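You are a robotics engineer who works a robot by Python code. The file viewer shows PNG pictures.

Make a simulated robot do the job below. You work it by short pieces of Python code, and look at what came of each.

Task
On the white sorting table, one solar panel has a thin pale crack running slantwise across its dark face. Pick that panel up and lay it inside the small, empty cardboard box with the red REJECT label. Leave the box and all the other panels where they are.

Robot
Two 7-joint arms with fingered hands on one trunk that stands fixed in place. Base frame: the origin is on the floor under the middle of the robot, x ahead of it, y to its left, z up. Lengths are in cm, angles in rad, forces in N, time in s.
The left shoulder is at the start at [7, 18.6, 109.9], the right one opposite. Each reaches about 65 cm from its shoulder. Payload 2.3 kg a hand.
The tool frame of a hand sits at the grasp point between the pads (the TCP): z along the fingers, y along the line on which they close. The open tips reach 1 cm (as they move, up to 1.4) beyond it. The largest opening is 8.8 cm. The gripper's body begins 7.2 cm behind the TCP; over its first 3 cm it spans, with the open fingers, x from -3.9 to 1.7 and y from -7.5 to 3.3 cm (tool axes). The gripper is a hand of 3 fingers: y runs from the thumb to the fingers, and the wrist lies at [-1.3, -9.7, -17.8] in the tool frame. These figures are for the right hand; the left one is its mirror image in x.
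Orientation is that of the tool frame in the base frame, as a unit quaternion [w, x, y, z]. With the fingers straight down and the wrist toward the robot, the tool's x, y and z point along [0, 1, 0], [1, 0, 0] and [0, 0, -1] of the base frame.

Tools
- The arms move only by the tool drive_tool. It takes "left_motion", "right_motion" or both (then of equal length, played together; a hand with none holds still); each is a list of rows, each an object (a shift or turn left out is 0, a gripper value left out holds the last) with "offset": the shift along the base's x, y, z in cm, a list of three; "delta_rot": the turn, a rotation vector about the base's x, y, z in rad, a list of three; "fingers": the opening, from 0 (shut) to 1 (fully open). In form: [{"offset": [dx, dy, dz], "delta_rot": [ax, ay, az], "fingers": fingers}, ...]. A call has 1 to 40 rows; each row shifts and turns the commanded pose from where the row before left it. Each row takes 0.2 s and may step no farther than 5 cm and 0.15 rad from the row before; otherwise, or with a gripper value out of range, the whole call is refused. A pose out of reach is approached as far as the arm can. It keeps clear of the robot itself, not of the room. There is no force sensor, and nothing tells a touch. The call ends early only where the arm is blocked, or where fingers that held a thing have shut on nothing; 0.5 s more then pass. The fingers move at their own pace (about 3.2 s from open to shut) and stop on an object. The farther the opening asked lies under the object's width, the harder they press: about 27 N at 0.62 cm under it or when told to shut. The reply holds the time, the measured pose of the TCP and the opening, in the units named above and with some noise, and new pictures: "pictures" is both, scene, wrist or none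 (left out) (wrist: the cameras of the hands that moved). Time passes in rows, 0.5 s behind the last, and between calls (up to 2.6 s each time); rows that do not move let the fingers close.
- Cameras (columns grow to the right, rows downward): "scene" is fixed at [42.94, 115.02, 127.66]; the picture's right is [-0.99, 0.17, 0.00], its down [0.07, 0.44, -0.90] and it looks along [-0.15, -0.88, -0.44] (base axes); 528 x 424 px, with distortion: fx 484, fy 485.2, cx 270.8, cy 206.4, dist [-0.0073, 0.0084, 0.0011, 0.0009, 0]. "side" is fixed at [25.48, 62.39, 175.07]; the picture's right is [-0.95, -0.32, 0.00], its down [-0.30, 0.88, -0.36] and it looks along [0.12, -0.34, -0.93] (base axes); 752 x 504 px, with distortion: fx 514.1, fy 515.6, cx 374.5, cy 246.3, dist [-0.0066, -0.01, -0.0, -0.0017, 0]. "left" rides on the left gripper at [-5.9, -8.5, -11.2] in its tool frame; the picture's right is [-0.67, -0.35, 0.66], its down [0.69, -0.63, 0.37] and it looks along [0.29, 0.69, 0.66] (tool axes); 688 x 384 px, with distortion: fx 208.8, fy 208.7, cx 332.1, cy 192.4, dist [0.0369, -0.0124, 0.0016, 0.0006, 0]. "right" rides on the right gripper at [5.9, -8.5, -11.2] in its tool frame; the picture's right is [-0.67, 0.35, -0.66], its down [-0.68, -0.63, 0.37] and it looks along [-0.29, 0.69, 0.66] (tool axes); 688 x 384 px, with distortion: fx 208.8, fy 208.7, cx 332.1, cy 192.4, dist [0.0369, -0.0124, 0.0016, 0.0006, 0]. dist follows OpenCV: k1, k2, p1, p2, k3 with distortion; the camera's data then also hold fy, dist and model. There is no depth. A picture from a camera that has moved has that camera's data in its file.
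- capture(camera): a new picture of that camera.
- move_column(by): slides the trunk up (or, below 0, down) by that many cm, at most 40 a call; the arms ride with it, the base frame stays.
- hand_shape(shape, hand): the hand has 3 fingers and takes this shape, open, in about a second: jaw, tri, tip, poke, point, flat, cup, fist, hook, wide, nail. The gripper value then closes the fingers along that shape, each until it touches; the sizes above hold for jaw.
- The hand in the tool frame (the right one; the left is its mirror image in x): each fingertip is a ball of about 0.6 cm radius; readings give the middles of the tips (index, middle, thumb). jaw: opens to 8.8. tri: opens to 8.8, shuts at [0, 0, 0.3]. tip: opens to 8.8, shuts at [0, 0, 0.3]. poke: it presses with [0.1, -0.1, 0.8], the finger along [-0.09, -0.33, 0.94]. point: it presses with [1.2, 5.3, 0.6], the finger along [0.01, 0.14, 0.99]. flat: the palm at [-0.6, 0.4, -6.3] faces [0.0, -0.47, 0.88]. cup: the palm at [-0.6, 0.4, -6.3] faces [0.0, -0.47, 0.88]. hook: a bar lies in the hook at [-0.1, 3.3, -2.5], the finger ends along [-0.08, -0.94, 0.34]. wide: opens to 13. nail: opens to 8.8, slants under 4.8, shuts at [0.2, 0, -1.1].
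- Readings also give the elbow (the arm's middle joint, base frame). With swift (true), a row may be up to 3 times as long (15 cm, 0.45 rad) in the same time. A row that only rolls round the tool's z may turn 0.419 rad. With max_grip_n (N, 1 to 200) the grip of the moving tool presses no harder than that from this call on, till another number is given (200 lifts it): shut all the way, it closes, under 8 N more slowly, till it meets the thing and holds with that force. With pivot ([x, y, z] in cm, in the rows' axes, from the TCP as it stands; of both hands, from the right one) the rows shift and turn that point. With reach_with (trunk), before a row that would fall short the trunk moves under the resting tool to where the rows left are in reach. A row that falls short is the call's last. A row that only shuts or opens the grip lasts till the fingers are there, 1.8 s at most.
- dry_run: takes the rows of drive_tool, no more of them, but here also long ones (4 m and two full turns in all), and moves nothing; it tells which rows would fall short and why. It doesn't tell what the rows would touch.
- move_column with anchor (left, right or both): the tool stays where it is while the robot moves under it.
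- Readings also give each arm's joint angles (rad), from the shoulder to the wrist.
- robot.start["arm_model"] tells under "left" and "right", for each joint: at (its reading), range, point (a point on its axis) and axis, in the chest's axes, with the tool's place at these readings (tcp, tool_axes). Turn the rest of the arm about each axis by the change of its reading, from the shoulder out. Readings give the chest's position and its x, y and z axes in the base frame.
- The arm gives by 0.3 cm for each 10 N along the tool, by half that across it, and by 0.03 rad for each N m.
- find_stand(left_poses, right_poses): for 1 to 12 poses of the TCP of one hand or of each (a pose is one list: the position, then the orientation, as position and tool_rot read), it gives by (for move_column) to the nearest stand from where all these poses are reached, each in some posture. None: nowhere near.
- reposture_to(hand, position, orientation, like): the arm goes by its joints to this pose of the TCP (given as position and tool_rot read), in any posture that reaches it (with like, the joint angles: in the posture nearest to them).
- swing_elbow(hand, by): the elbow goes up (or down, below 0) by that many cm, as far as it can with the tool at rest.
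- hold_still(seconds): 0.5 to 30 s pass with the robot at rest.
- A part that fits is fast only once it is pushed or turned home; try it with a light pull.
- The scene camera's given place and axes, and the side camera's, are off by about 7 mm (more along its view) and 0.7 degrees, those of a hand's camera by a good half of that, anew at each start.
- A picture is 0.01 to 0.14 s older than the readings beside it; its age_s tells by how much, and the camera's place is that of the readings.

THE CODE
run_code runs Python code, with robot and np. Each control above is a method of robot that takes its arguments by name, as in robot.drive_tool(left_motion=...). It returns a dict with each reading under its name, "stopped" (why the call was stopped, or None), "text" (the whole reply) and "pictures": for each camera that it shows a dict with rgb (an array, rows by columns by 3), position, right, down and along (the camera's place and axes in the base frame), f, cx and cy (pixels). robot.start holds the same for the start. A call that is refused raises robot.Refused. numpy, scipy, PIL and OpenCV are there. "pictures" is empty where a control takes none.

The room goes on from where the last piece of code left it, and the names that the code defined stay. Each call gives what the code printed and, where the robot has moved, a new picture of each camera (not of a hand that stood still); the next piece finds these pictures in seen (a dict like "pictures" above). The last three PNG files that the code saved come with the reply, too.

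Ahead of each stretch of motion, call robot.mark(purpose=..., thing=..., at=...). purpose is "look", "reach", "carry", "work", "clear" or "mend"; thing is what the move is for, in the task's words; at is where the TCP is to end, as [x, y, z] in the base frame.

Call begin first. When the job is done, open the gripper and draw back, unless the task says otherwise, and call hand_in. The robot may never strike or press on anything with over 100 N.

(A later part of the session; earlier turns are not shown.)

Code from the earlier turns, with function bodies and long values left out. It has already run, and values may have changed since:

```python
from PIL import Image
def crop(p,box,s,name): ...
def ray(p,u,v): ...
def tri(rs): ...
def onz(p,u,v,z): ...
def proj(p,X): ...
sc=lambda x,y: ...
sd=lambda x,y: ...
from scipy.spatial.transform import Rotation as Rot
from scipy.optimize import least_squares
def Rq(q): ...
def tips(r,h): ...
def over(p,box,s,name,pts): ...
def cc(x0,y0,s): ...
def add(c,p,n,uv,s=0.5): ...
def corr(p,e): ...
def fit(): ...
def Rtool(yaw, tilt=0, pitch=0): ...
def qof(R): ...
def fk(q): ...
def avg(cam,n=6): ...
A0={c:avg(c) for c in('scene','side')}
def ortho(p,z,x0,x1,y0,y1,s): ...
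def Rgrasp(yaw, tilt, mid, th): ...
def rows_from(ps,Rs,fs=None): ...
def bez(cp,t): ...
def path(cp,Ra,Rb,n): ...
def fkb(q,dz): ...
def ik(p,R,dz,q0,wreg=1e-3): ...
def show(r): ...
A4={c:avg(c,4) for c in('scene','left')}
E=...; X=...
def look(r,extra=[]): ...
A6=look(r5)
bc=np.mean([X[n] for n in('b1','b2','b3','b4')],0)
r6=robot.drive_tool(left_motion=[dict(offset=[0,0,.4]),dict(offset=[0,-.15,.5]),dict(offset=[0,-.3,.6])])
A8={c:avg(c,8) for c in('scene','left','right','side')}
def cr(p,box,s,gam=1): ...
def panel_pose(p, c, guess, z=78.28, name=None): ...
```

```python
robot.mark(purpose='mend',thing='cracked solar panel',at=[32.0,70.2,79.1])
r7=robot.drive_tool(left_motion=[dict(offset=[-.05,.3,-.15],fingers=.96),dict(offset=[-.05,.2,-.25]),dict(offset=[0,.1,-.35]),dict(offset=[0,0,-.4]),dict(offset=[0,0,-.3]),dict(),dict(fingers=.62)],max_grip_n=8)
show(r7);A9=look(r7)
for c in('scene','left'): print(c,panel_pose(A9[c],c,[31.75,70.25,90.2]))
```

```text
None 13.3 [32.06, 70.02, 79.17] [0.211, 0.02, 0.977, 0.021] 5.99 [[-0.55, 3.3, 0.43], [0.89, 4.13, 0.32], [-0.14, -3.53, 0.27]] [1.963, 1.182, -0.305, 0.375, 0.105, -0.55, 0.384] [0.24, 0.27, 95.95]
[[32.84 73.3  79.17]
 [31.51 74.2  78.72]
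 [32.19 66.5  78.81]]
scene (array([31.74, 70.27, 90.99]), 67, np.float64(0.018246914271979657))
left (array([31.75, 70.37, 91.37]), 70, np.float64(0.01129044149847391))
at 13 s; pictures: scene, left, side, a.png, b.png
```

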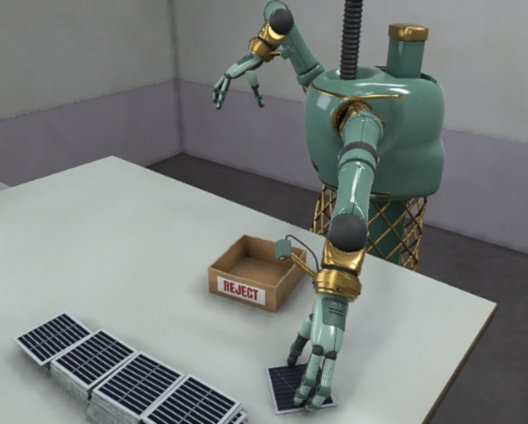

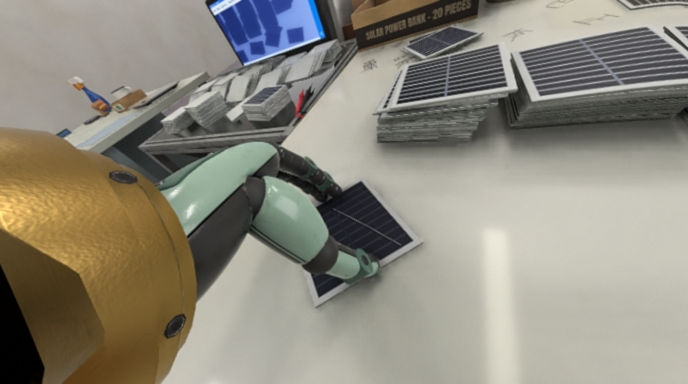

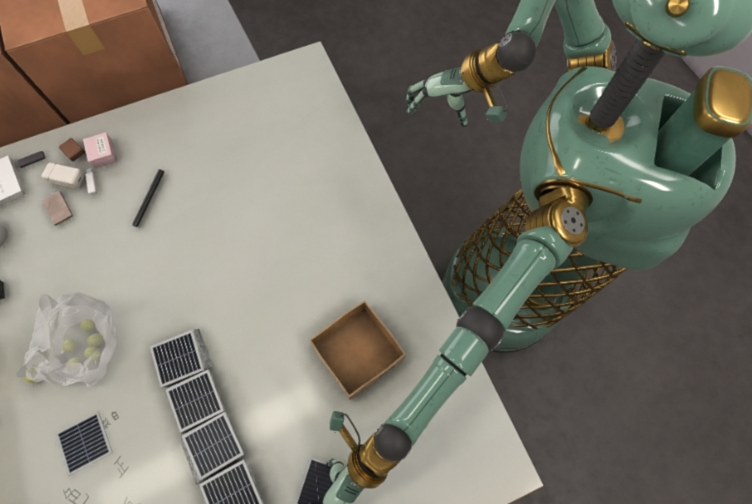

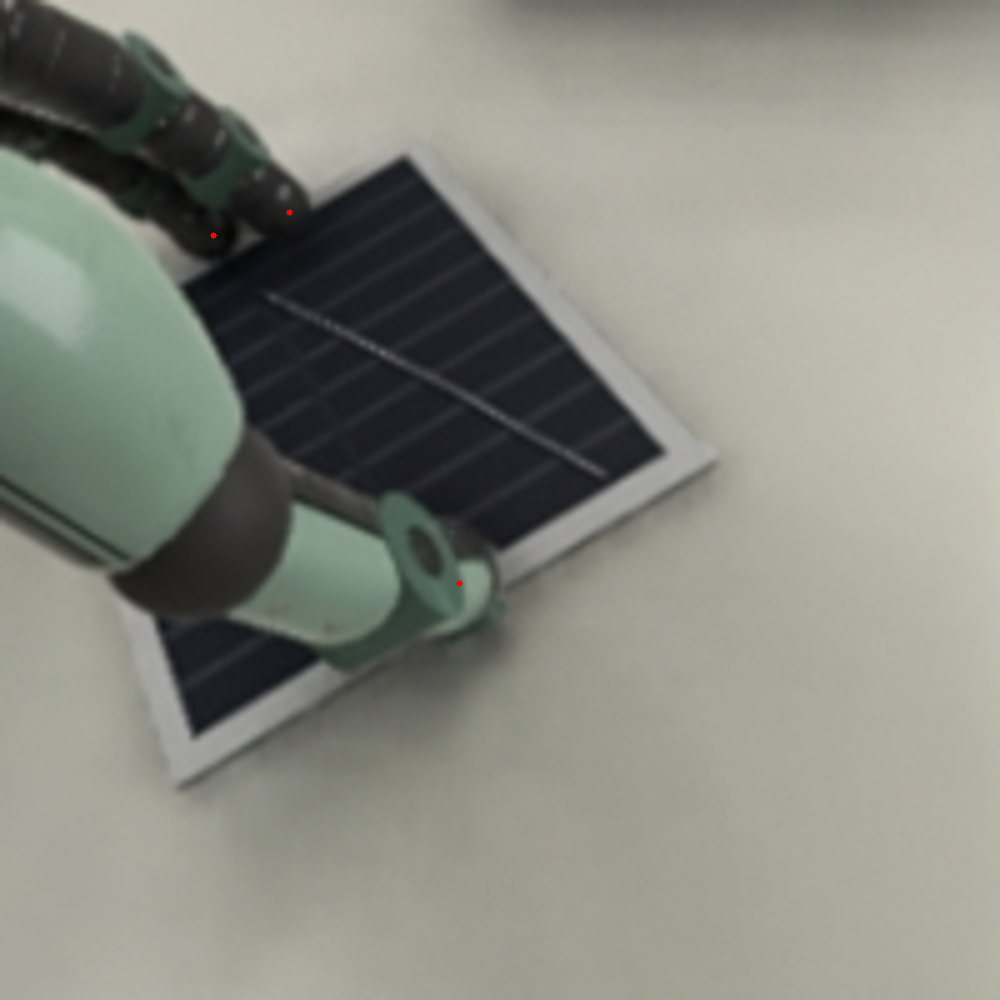

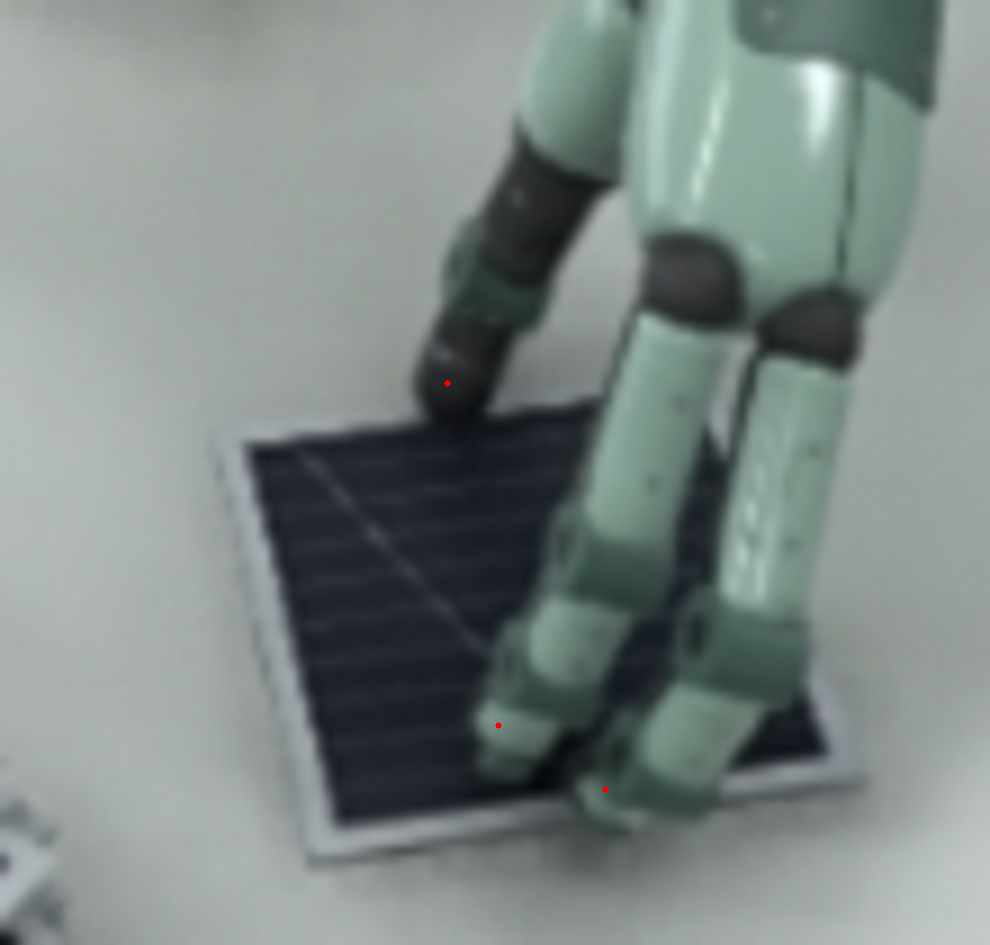

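```python
robot.mark(purpose='carry',thing='cracked solar panel',at=[30.0,65.2,79.1])
d=np.array([-2.0,-4.8,0.05])
r8=robot.drive_tool(left_motion=[dict(offset=list(d*k)) for k in(.08,.17,.25,.25,.17,.08)])
show(r8);A10=look(r8)
for c in('scene','left'): print(c,panel_pose(A10[c],c,[29.75,65.5,91]))
```

```text
None 14.9 [29.95, 65.11, 79.1] [0.211, 0.019, 0.977, 0.023] 5.87 [[-0.55, 3.21, 0.39], [0.94, 4.44, 0.35], [-0.12, -3.36, 0.28]] [2.717, 0.969, -0.901, 1.229, 0.024, -0.094, 0.386] [0.28, 0.3, 95.97]
[[30.7  68.3  79.14]
 [29.36 69.6  78.63]
 [30.08 61.76 78.72]]
scene (array([29.75, 65.72, 91.91]), 68, np.float64(0.015131844523205549))
left (array([29.71, 65.84, 92.2 ]), 70, np.float64(0.0065510916058823376))
at 15 s; pictures: scene, left, side, a.png, b.png
```

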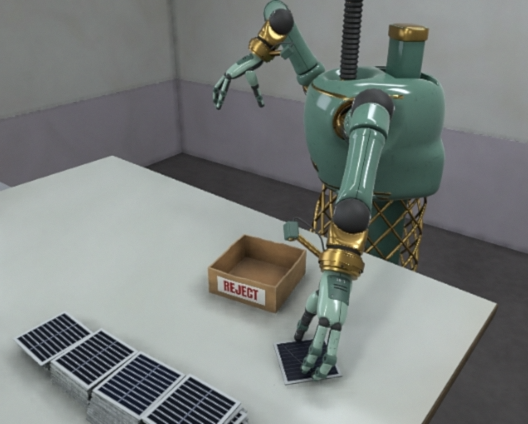

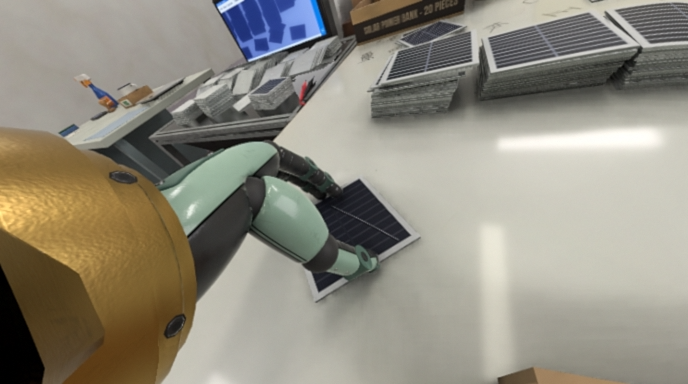

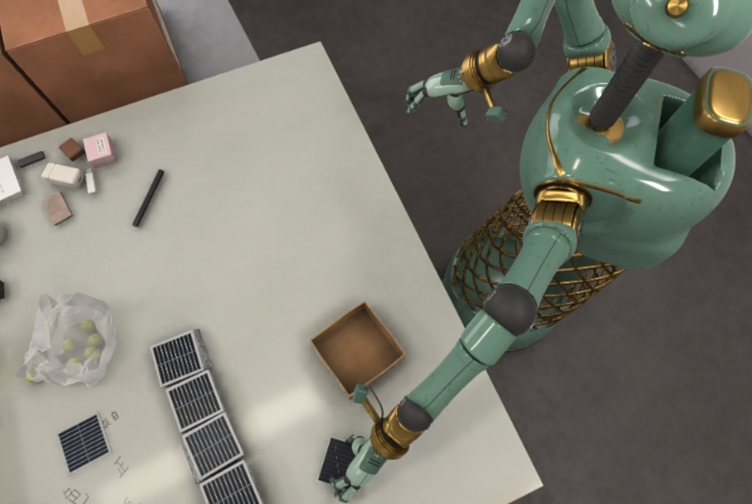

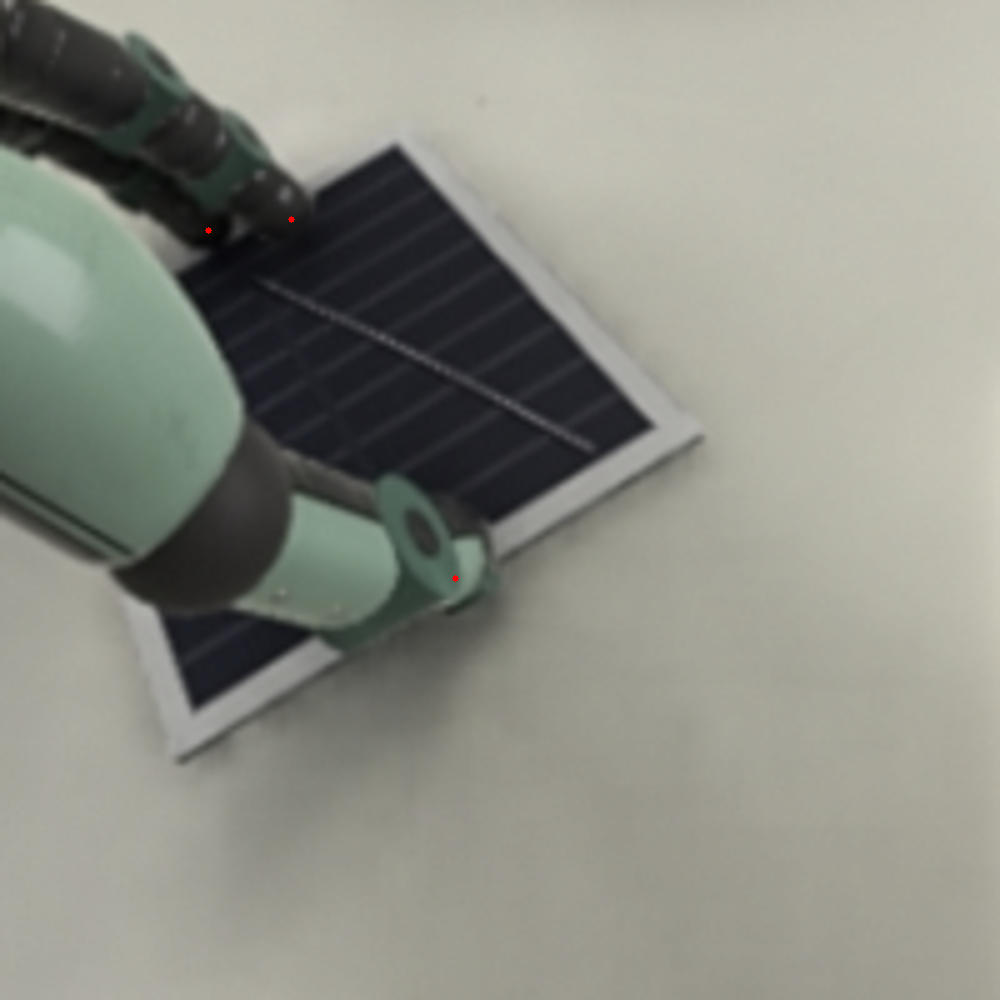

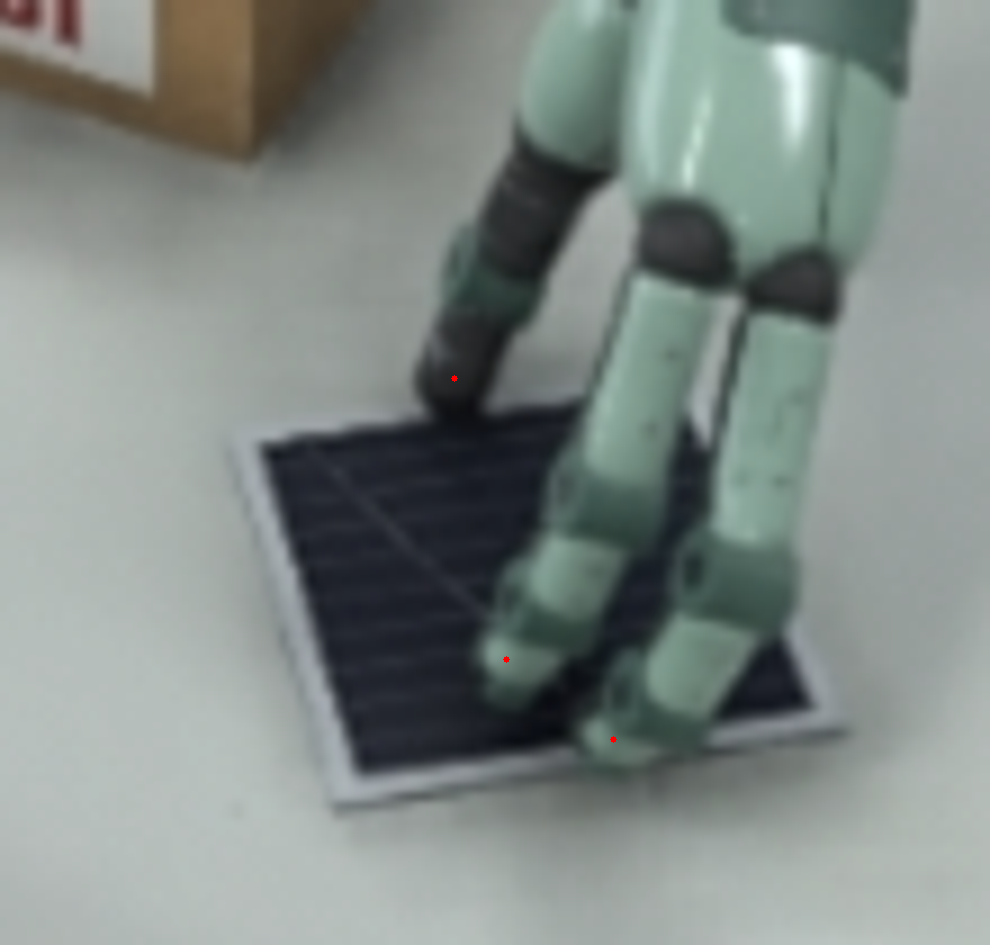

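```python
robot.mark(purpose='carry',thing='cracked solar panel',at=[float(bc[0]),float(bc[1]),79.5])
r9=robot.drive_tool(left_motion=[dict(offset=[0,0,.4]),dict(offset=[0,0,.6]),dict(offset=[0,0,.6])])
show(r9);A11=look(r9)
```

```text
None 16.4 [29.84, 65.0, 80.48] [0.212, 0.019, 0.977, 0.021] 5.9 [[-0.55, 3.21, 0.39], [0.89, 4.36, 0.29], [-0.14, -3.3, 0.32]] [2.766, 0.922, -0.942, 1.253, 0.03, -0.126, 0.387] [0.29, 0.42, 96.04]
[[30.59 68.19 80.51]
 [29.27 69.4  80.06]
 [30.01 61.71 80.08]]
at 16 s; pictures: scene, left, side, a.png, b.png
```

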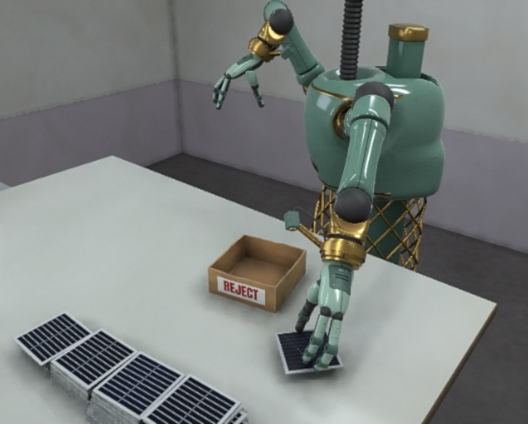

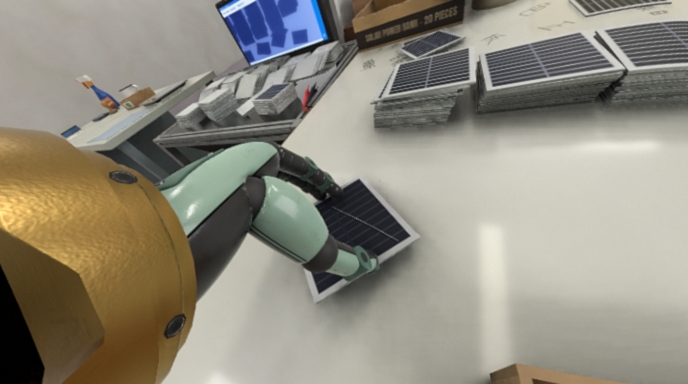

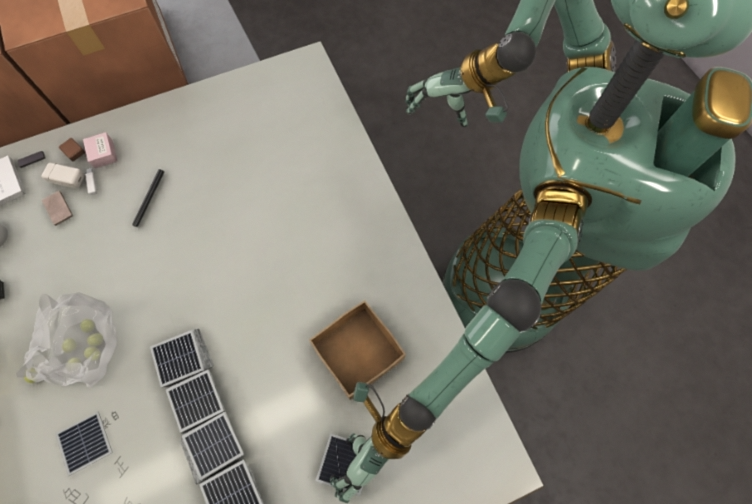

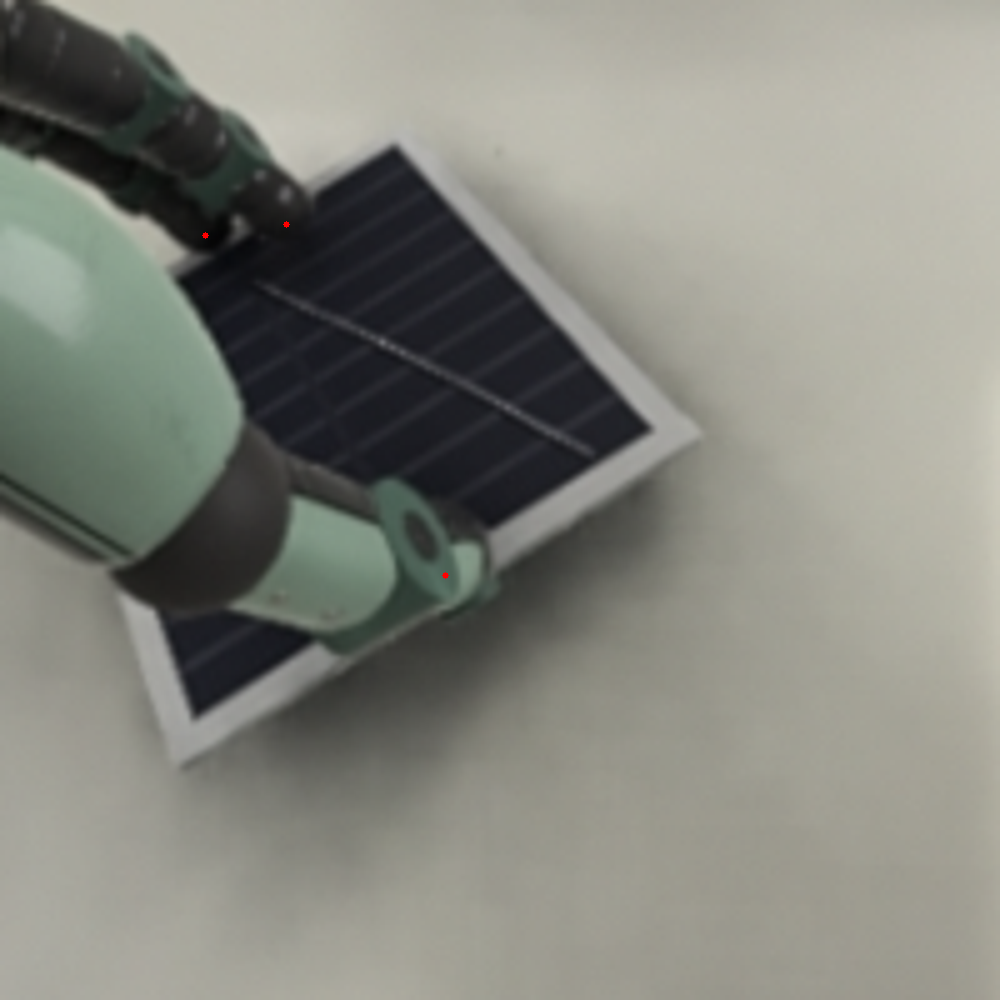

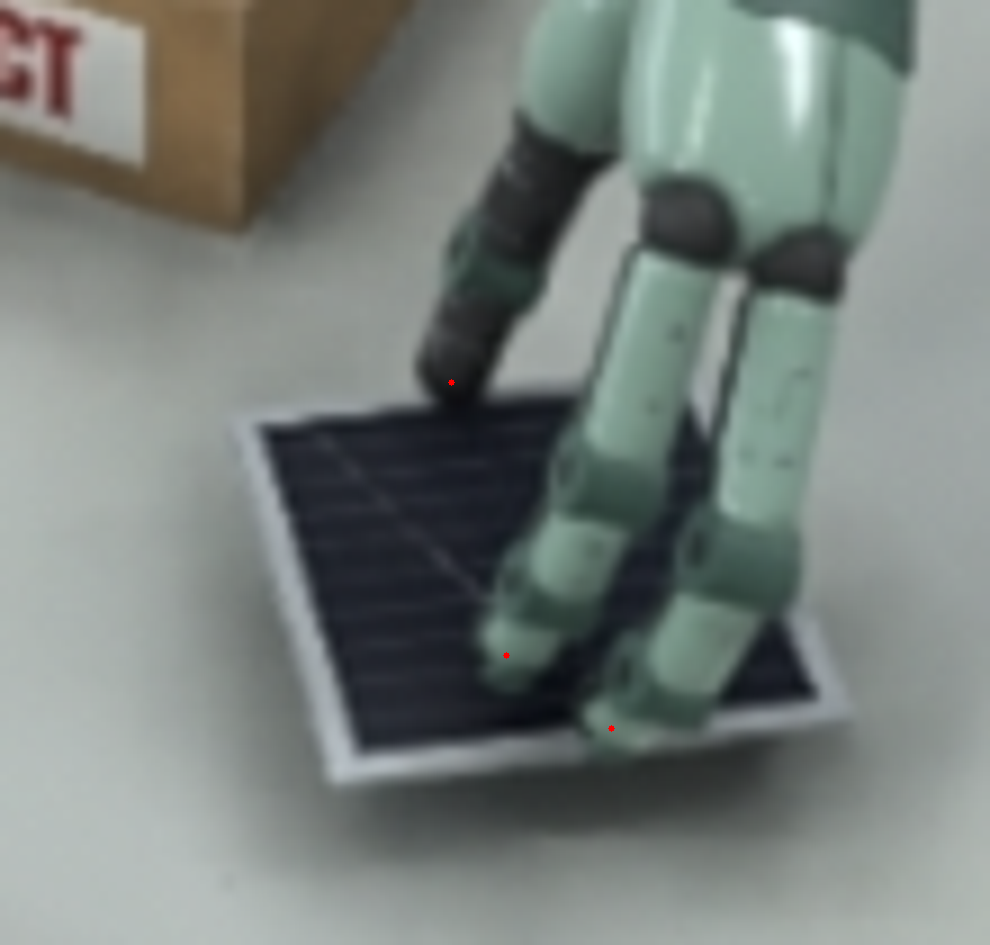

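```python
pa=np.array(r9['left_position']);Ra=Rq(r9['left_tool_rot'])
off=np.array([-.22,.6,0]);dR=Rot.from_euler('z',-25,degrees=True);Rb=dR*Ra
ub=np.array([np.cos(np.radians(55)),np.sin(np.radians(55)),0]);vb=np.array([-ub[1],ub[0],0])
tgt=np.array([bc[0],bc[1],85.0])+0.3*ub-0.2*vb-dR.apply(off);print(bc,tgt)
cp=[pa,pa+[0,0,7.5],pa+[0,-1,7],tgt+[0,0,2.5],tgt]
ps,Rs=path(cp,Ra,Rb,16)
q=np.array(r9['left_joint angles'])
for p,R in zip(ps,Rs):
    q,e=ik(p-[.2,.3,0],R,-14,q,3e-2);print(p,q,round(e,3))
rows=rows_from(ps,Rs)
d=robot.dry_run(left_motion=rows+[dict(offset=[0,0,-1.4])]*4);print(d['text'])
```

```text
[33.84 46.46 82.98] [34.12 45.96 85.  ]
[29.84 65.   80.48] [ 2.75  0.93 -0.93  1.25  0.03 -0.12  0.39] 0.0
[29.84 64.99 81.52] [ 2.79  0.92 -0.95  1.24  0.02 -0.16  0.37] 0.0
[29.85 64.92 82.68] [ 2.83  0.91 -0.96  1.23  0.01 -0.19  0.35] 0.0
[29.88 64.73 83.83] [ 2.88  0.89 -0.98  1.23 -0.   -0.23  0.33] 0.0
[29.96 64.3  84.86] [ 2.92  0.87 -0.99  1.24 -0.01 -0.26  0.31] 0.0
[30.11 63.54 85.71] [ 2.96  0.84 -1.    1.27 -0.02 -0.27  0.28] 0.0
[30.36 62.36 86.36] [ 2.97  0.79 -1.02  1.34  0.13 -0.26  0.15] 0.0
[30.72 60.73 86.79] [ 2.97  0.72 -1.03  1.43  0.31 -0.24 -0.02] 0.0
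[31.18 58.67 87.02] [ 2.97  0.65 -1.04  1.54  0.51 -0.22 -0.21] 0.0
[31.71 56.31 87.07] [ 2.97  0.58 -1.03  1.66  0.76 -0.19 -0.45] 0.0
[32.28 53.83 86.99] [ 2.97  0.51 -1.01  1.77  1.07 -0.16 -0.75] 0.0
[32.84 51.43 86.78] [ 2.97  0.46 -0.99  1.88  1.42 -0.15 -1.08] 0.0
[33.32 49.33 86.49] [ 2.9   0.37 -0.99  1.96  1.72 -0.23 -1.33] 0.0
[33.7  47.71 86.13] [ 2.85  0.31 -0.98  2.02  1.85 -0.3  -1.43] 0.0
[33.96 46.64 85.74] [ 2.82  0.28 -0.98  2.06  1.92 -0.35 -1.48] 0.0
[34.08 46.1  85.35] [ 2.8   0.27 -0.98  2.08  1.96 -0.38 -1.52] 0.0
[34.12 45.96 85.  ] [ 2.78  0.28 -0.98  2.08  1.97 -0.4  -1.54] 0.0
every row is in reach
left fingertips at the last pose, as now bent (base frame): [[36.1, 48.5, 79.6], [35.4, 50.1, 79.2], [32.8, 42.9, 79.2]]
at 16 s; pictures: scene, side
```

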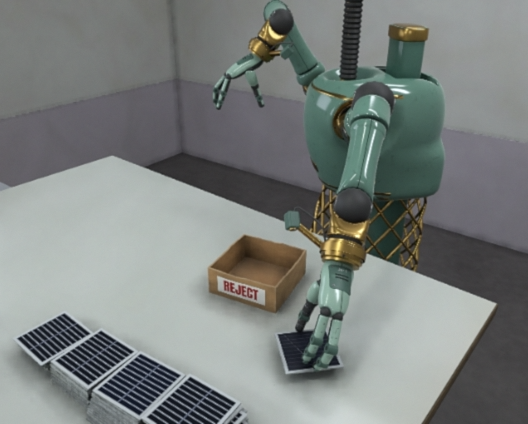

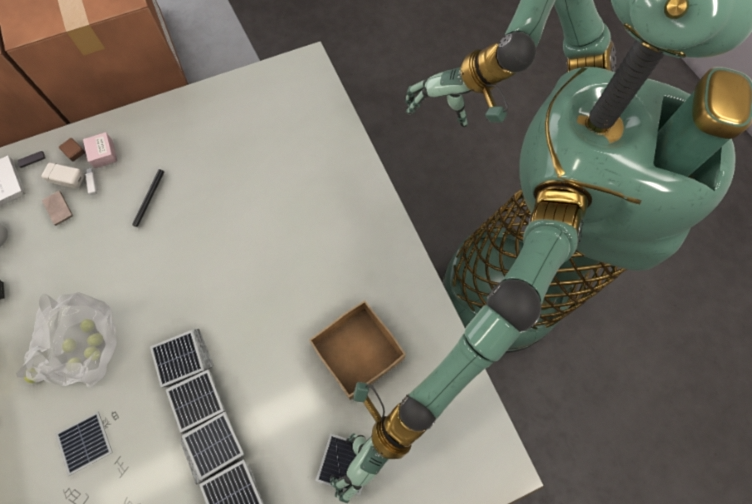

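```python
r10=robot.drive_tool(left_motion=rows)
show(r10)
A12={c:avg(c,1) for c in('scene','left','side')}
T=tips(r10,'left');B=[X[n] for n in('b1','b2','b3','b4')]
over(corr(A12['left'],E['left']),(220,110,520,384),3,'a.png',list(T)+B)
over(corr(A12['scene'],E['scene']),(190,200,320,320),8,'b.png',list(T)+B)
```

```text
None 20.0 [34.0, 45.89, 85.13] [0.212, 0.231, 0.949, -0.026] 5.9 [[-0.55, 3.21, 0.39], [0.89, 4.36, 0.29], [-0.14, -3.3, 0.32]] [2.765, 0.253, -1.007, 2.079, 1.923, -0.442, -1.482] [0.34, 0.42, 96.02]
[[36.04 48.46 85.16]
 [35.36 50.12 84.71]
 [32.75 42.84 84.74]]
at 20 s; pictures: scene, left, side, a.png, b.png
```

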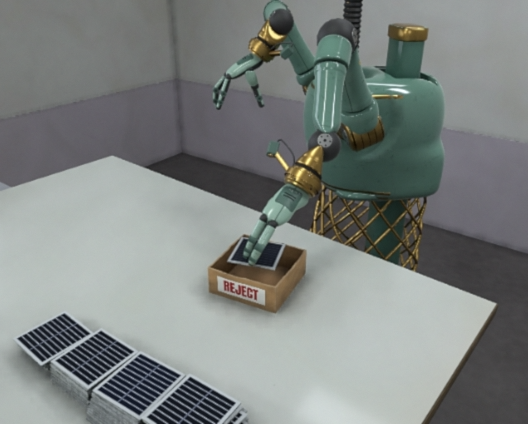

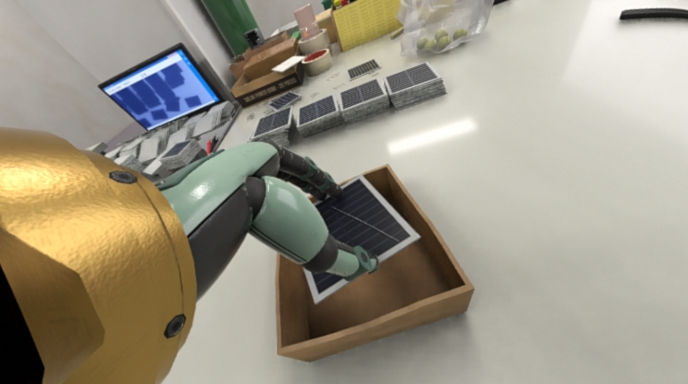

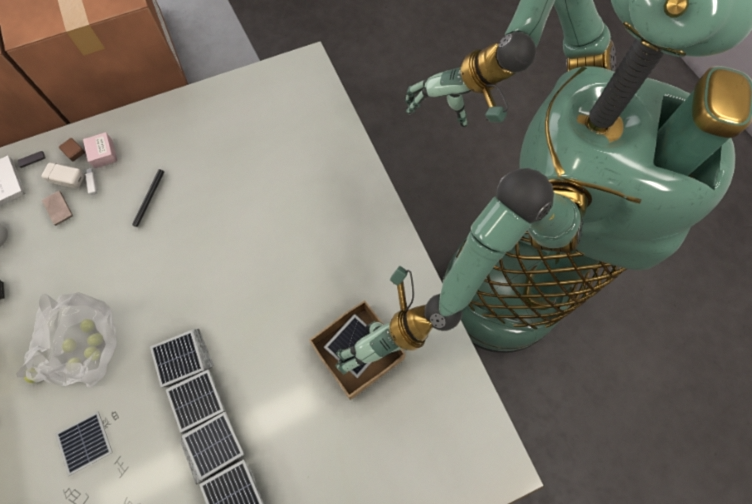

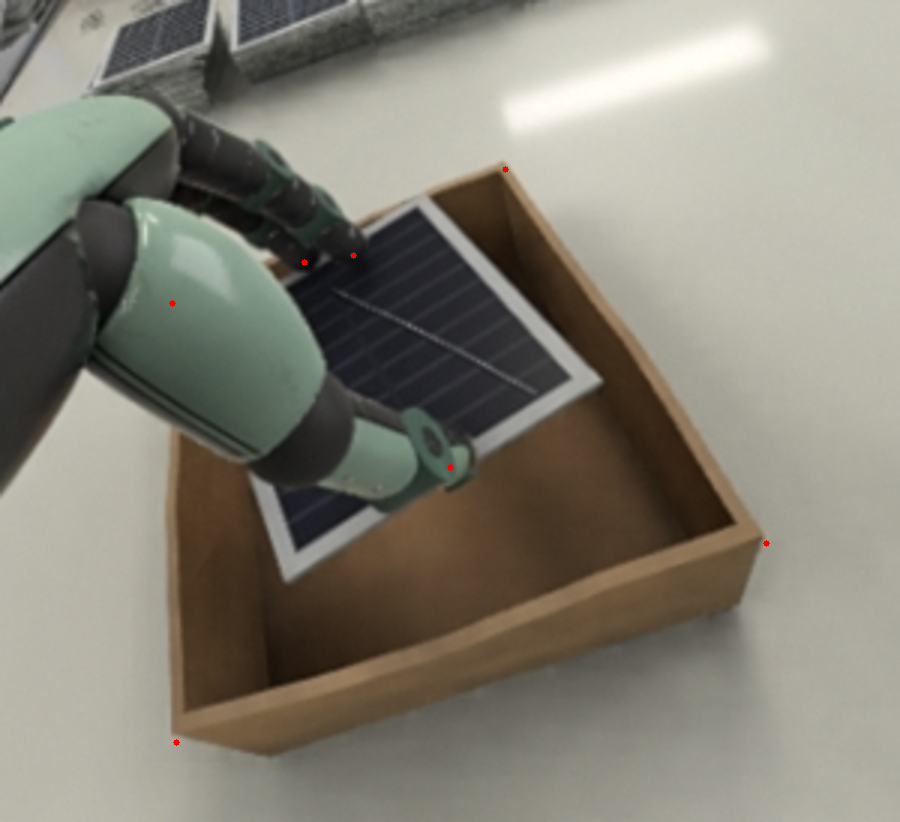

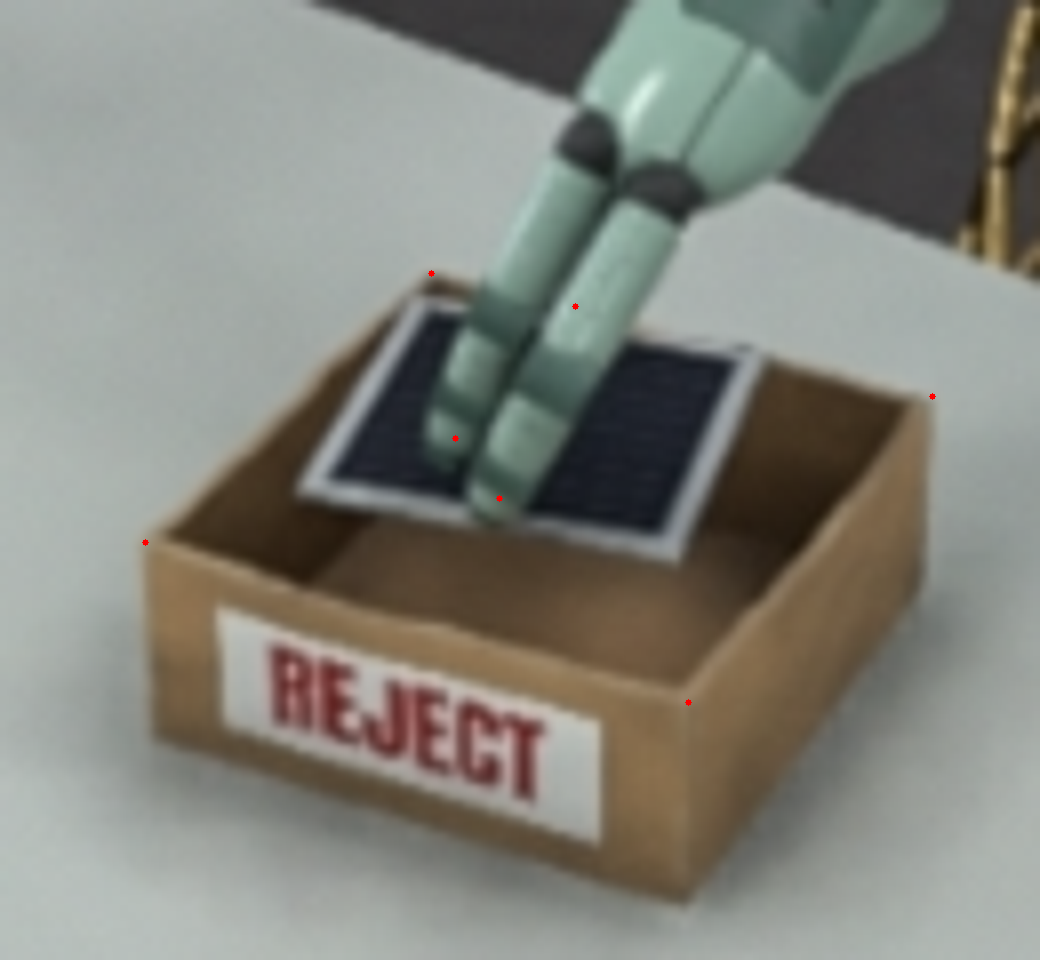

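```python
r11=robot.drive_tool(left_motion=[dict(offset=[0,0,-k]) for k in(.6,1.1,1.3,1.2,.8,.5,.25)])
show(r11)
A13={c:avg(c,1) for c in('scene','left','side')}
T=tips(r11,'left')
over(corr(A13['left'],E['left']),(200,90,540,384),3,'a.png',list(T)+B)
over(corr(A13['side'],E['side']),(300,290,420,410),8,'b.png',list(T)+B)
```

```text
None 21.6 [33.9, 45.98, 79.47] [0.212, 0.231, 0.949, -0.026] 5.9 [[-0.55, 3.21, 0.39], [0.89, 4.36, 0.29], [-0.14, -3.3, 0.32]] [2.464, 0.305, -0.99, 2.1, 2.255, -0.695, -1.686] [0.32, 0.4, 96.02]
[[35.94 48.55 79.5 ]
 [35.26 50.21 79.05]
 [32.65 42.93 79.08]]
at 22 s; pictures: scene, left, side, a.png, b.png
```

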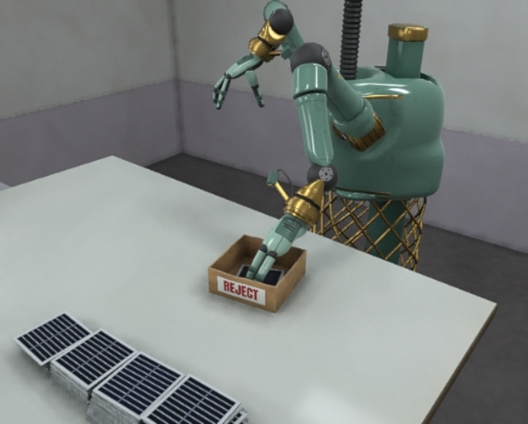

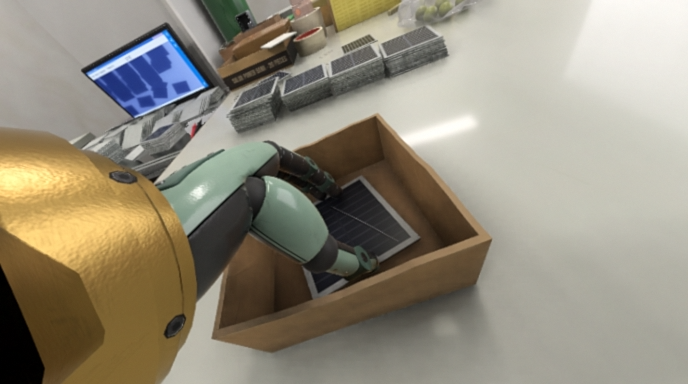

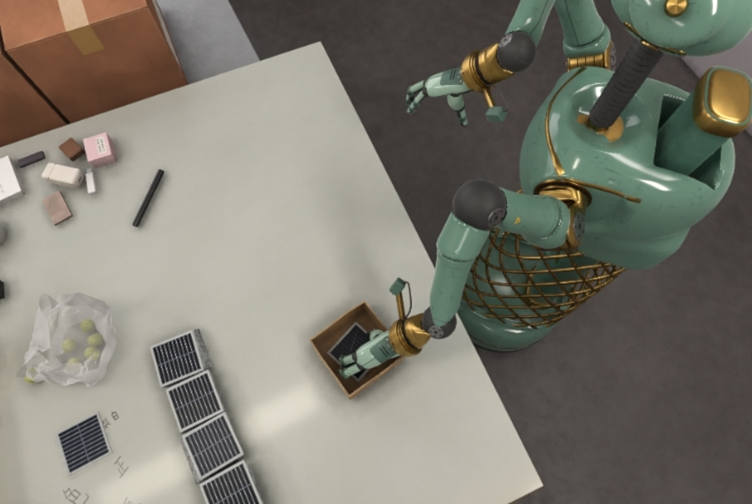

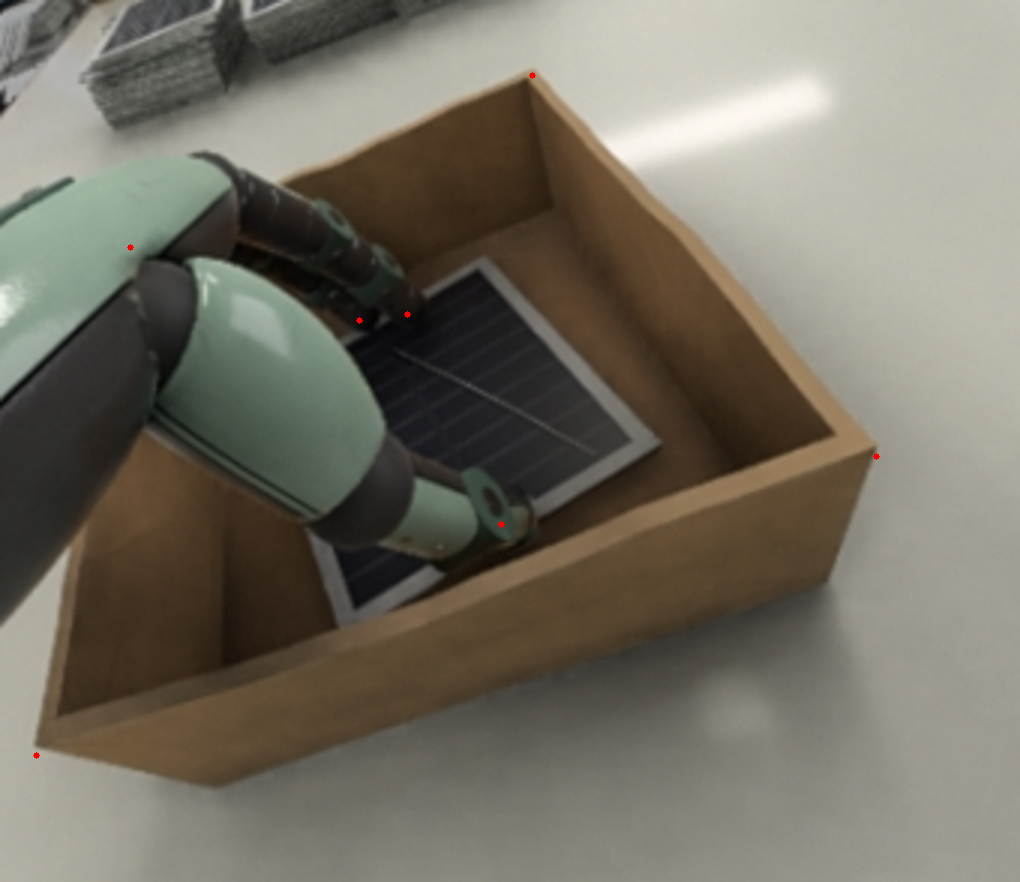

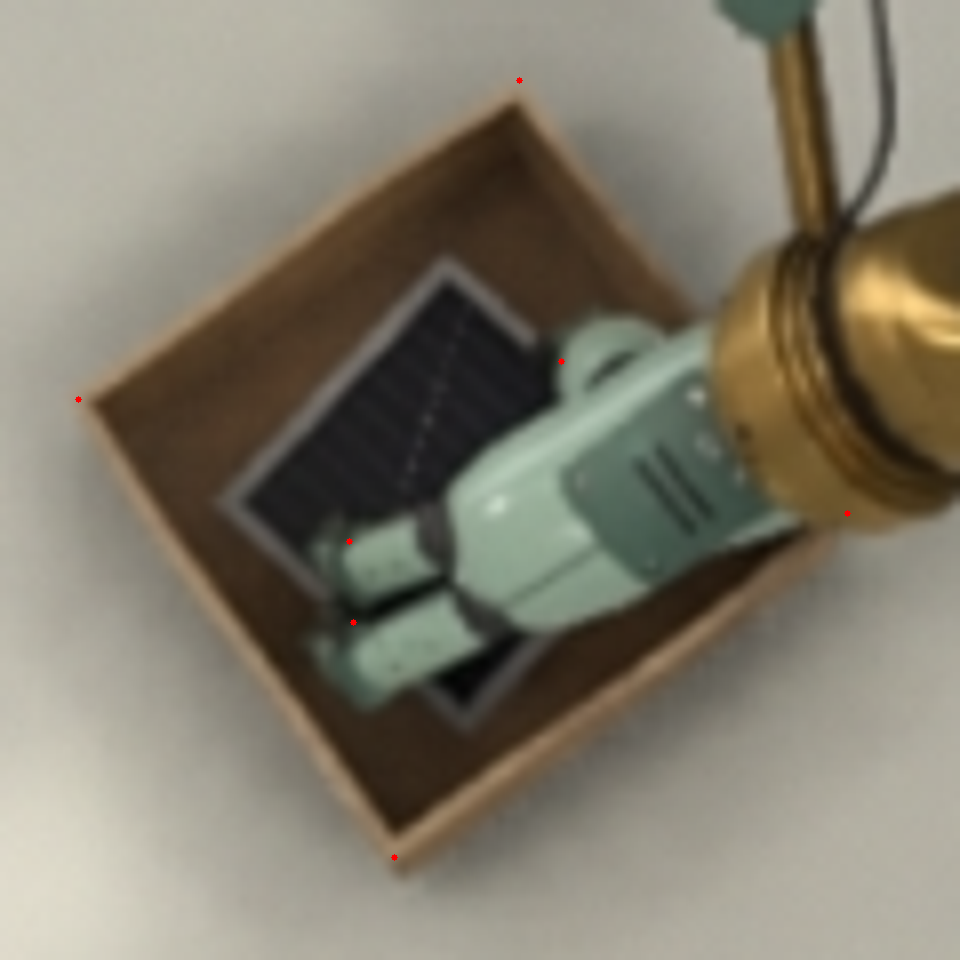

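```python
robot.mark(purpose='clear',thing='cracked solar panel',at=[31.0,45.0,93.0])
r12=robot.drive_tool(left_motion=[dict(fingers=.88),dict(offset=[.1,.23,.15])])
show(r12)
A14={c:avg(c,1) for c in('left','side')}
T=tips(r12,'left')
over(corr(A14['left'],E['left']),(200,90,540,384),3,'a.png',list(T)+B)
up=[dict(offset=[0,0,k]) for k in(.8,1.6,2.2,2.4)]+[dict(offset=[-.5,0,2.4],fingers=1),dict(offset=[-1,-.3,2.]),dict(offset=[-1,-.4,1.4]),dict(offset=[-.5,-.3,.6])]
print(robot.dry_run(left_motion=up)['text'])
```

```text
None 22.8 [34.16, 46.16, 79.58] [0.211, 0.231, 0.949, -0.026] 7.82 [[-0.49, 4.44, 0.32], [0.87, 4.5, 0.29], [-0.01, -4.58, 0.3]] [2.466, 0.312, -0.99, 2.082, 2.241, -0.681, -1.674] [0.33, 0.42, 96.01]
[[36.68 49.86 79.71]
 [35.6  50.5  79.17]
 [32.22 42.03 79.09]]
every row is in reach
left fingertips at the last pose, as now bent (base frame): [[33.7, 48.9, 93.1], [32.6, 49.6, 92.6], [29.2, 41.0, 92.5]]
at 23 s; pictures: scene, left, side, a.png
```

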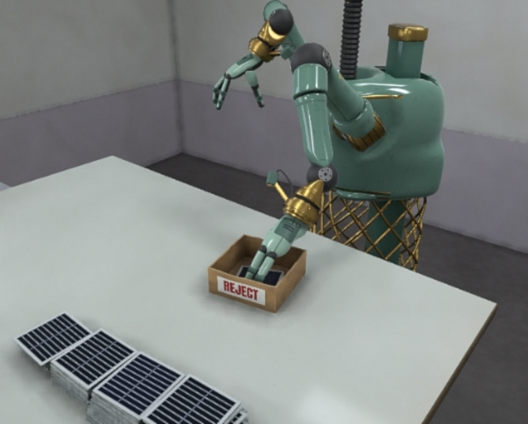

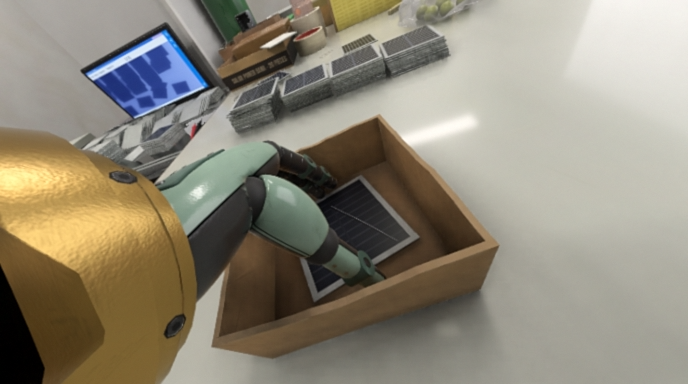

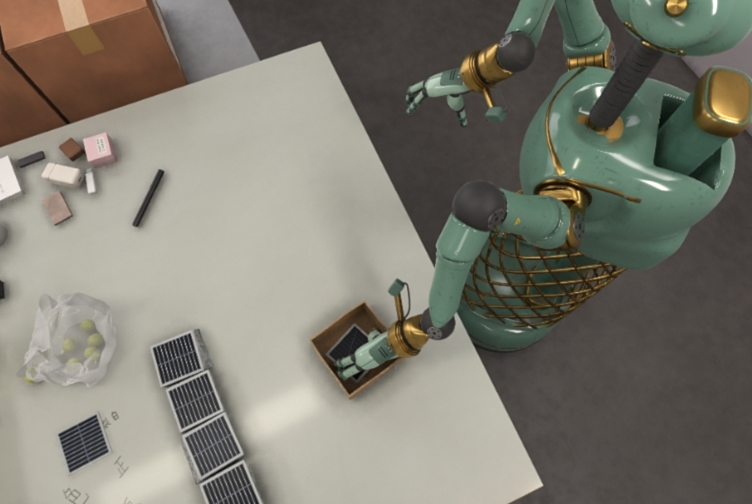

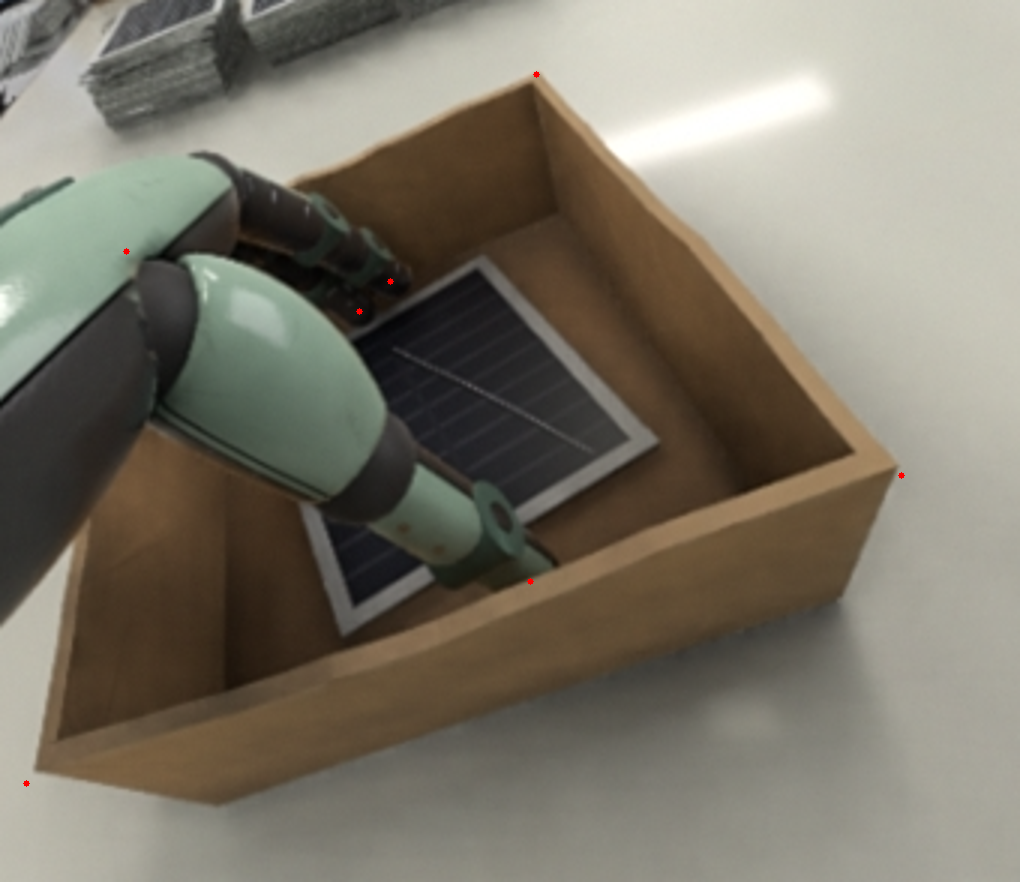

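```python
r13=robot.drive_tool(left_motion=up)
show(r13)
A15={c:avg(c,2) for c in('scene','left','side')}
over(corr(A15['left'],E['left']),(300,220,500,384),5,'a.png',B)
Image.fromarray(np.hstack([cr(A0['scene'],(0,215,330,424),2),cr(A15['scene'],(0,215,330,424),2)])).save('b.png')
```

```text
None 24.8 [31.16, 45.22, 92.97] [0.212, 0.231, 0.949, -0.025] 8.04 [[-0.57, 4.88, 0.29], [0.99, 4.95, 0.35], [-0.06, -5.06, 0.1]] [2.697, -0.045, -1.34, 2.053, 1.459, -0.798, -0.927] [0.31, 0.37, 95.99]
[[33.92 49.29 93.19]
 [32.73 50.01 92.49]
 [28.97 40.67 92.65]]
at 27 s; pictures: scene, left, side, a.png, b.png
```

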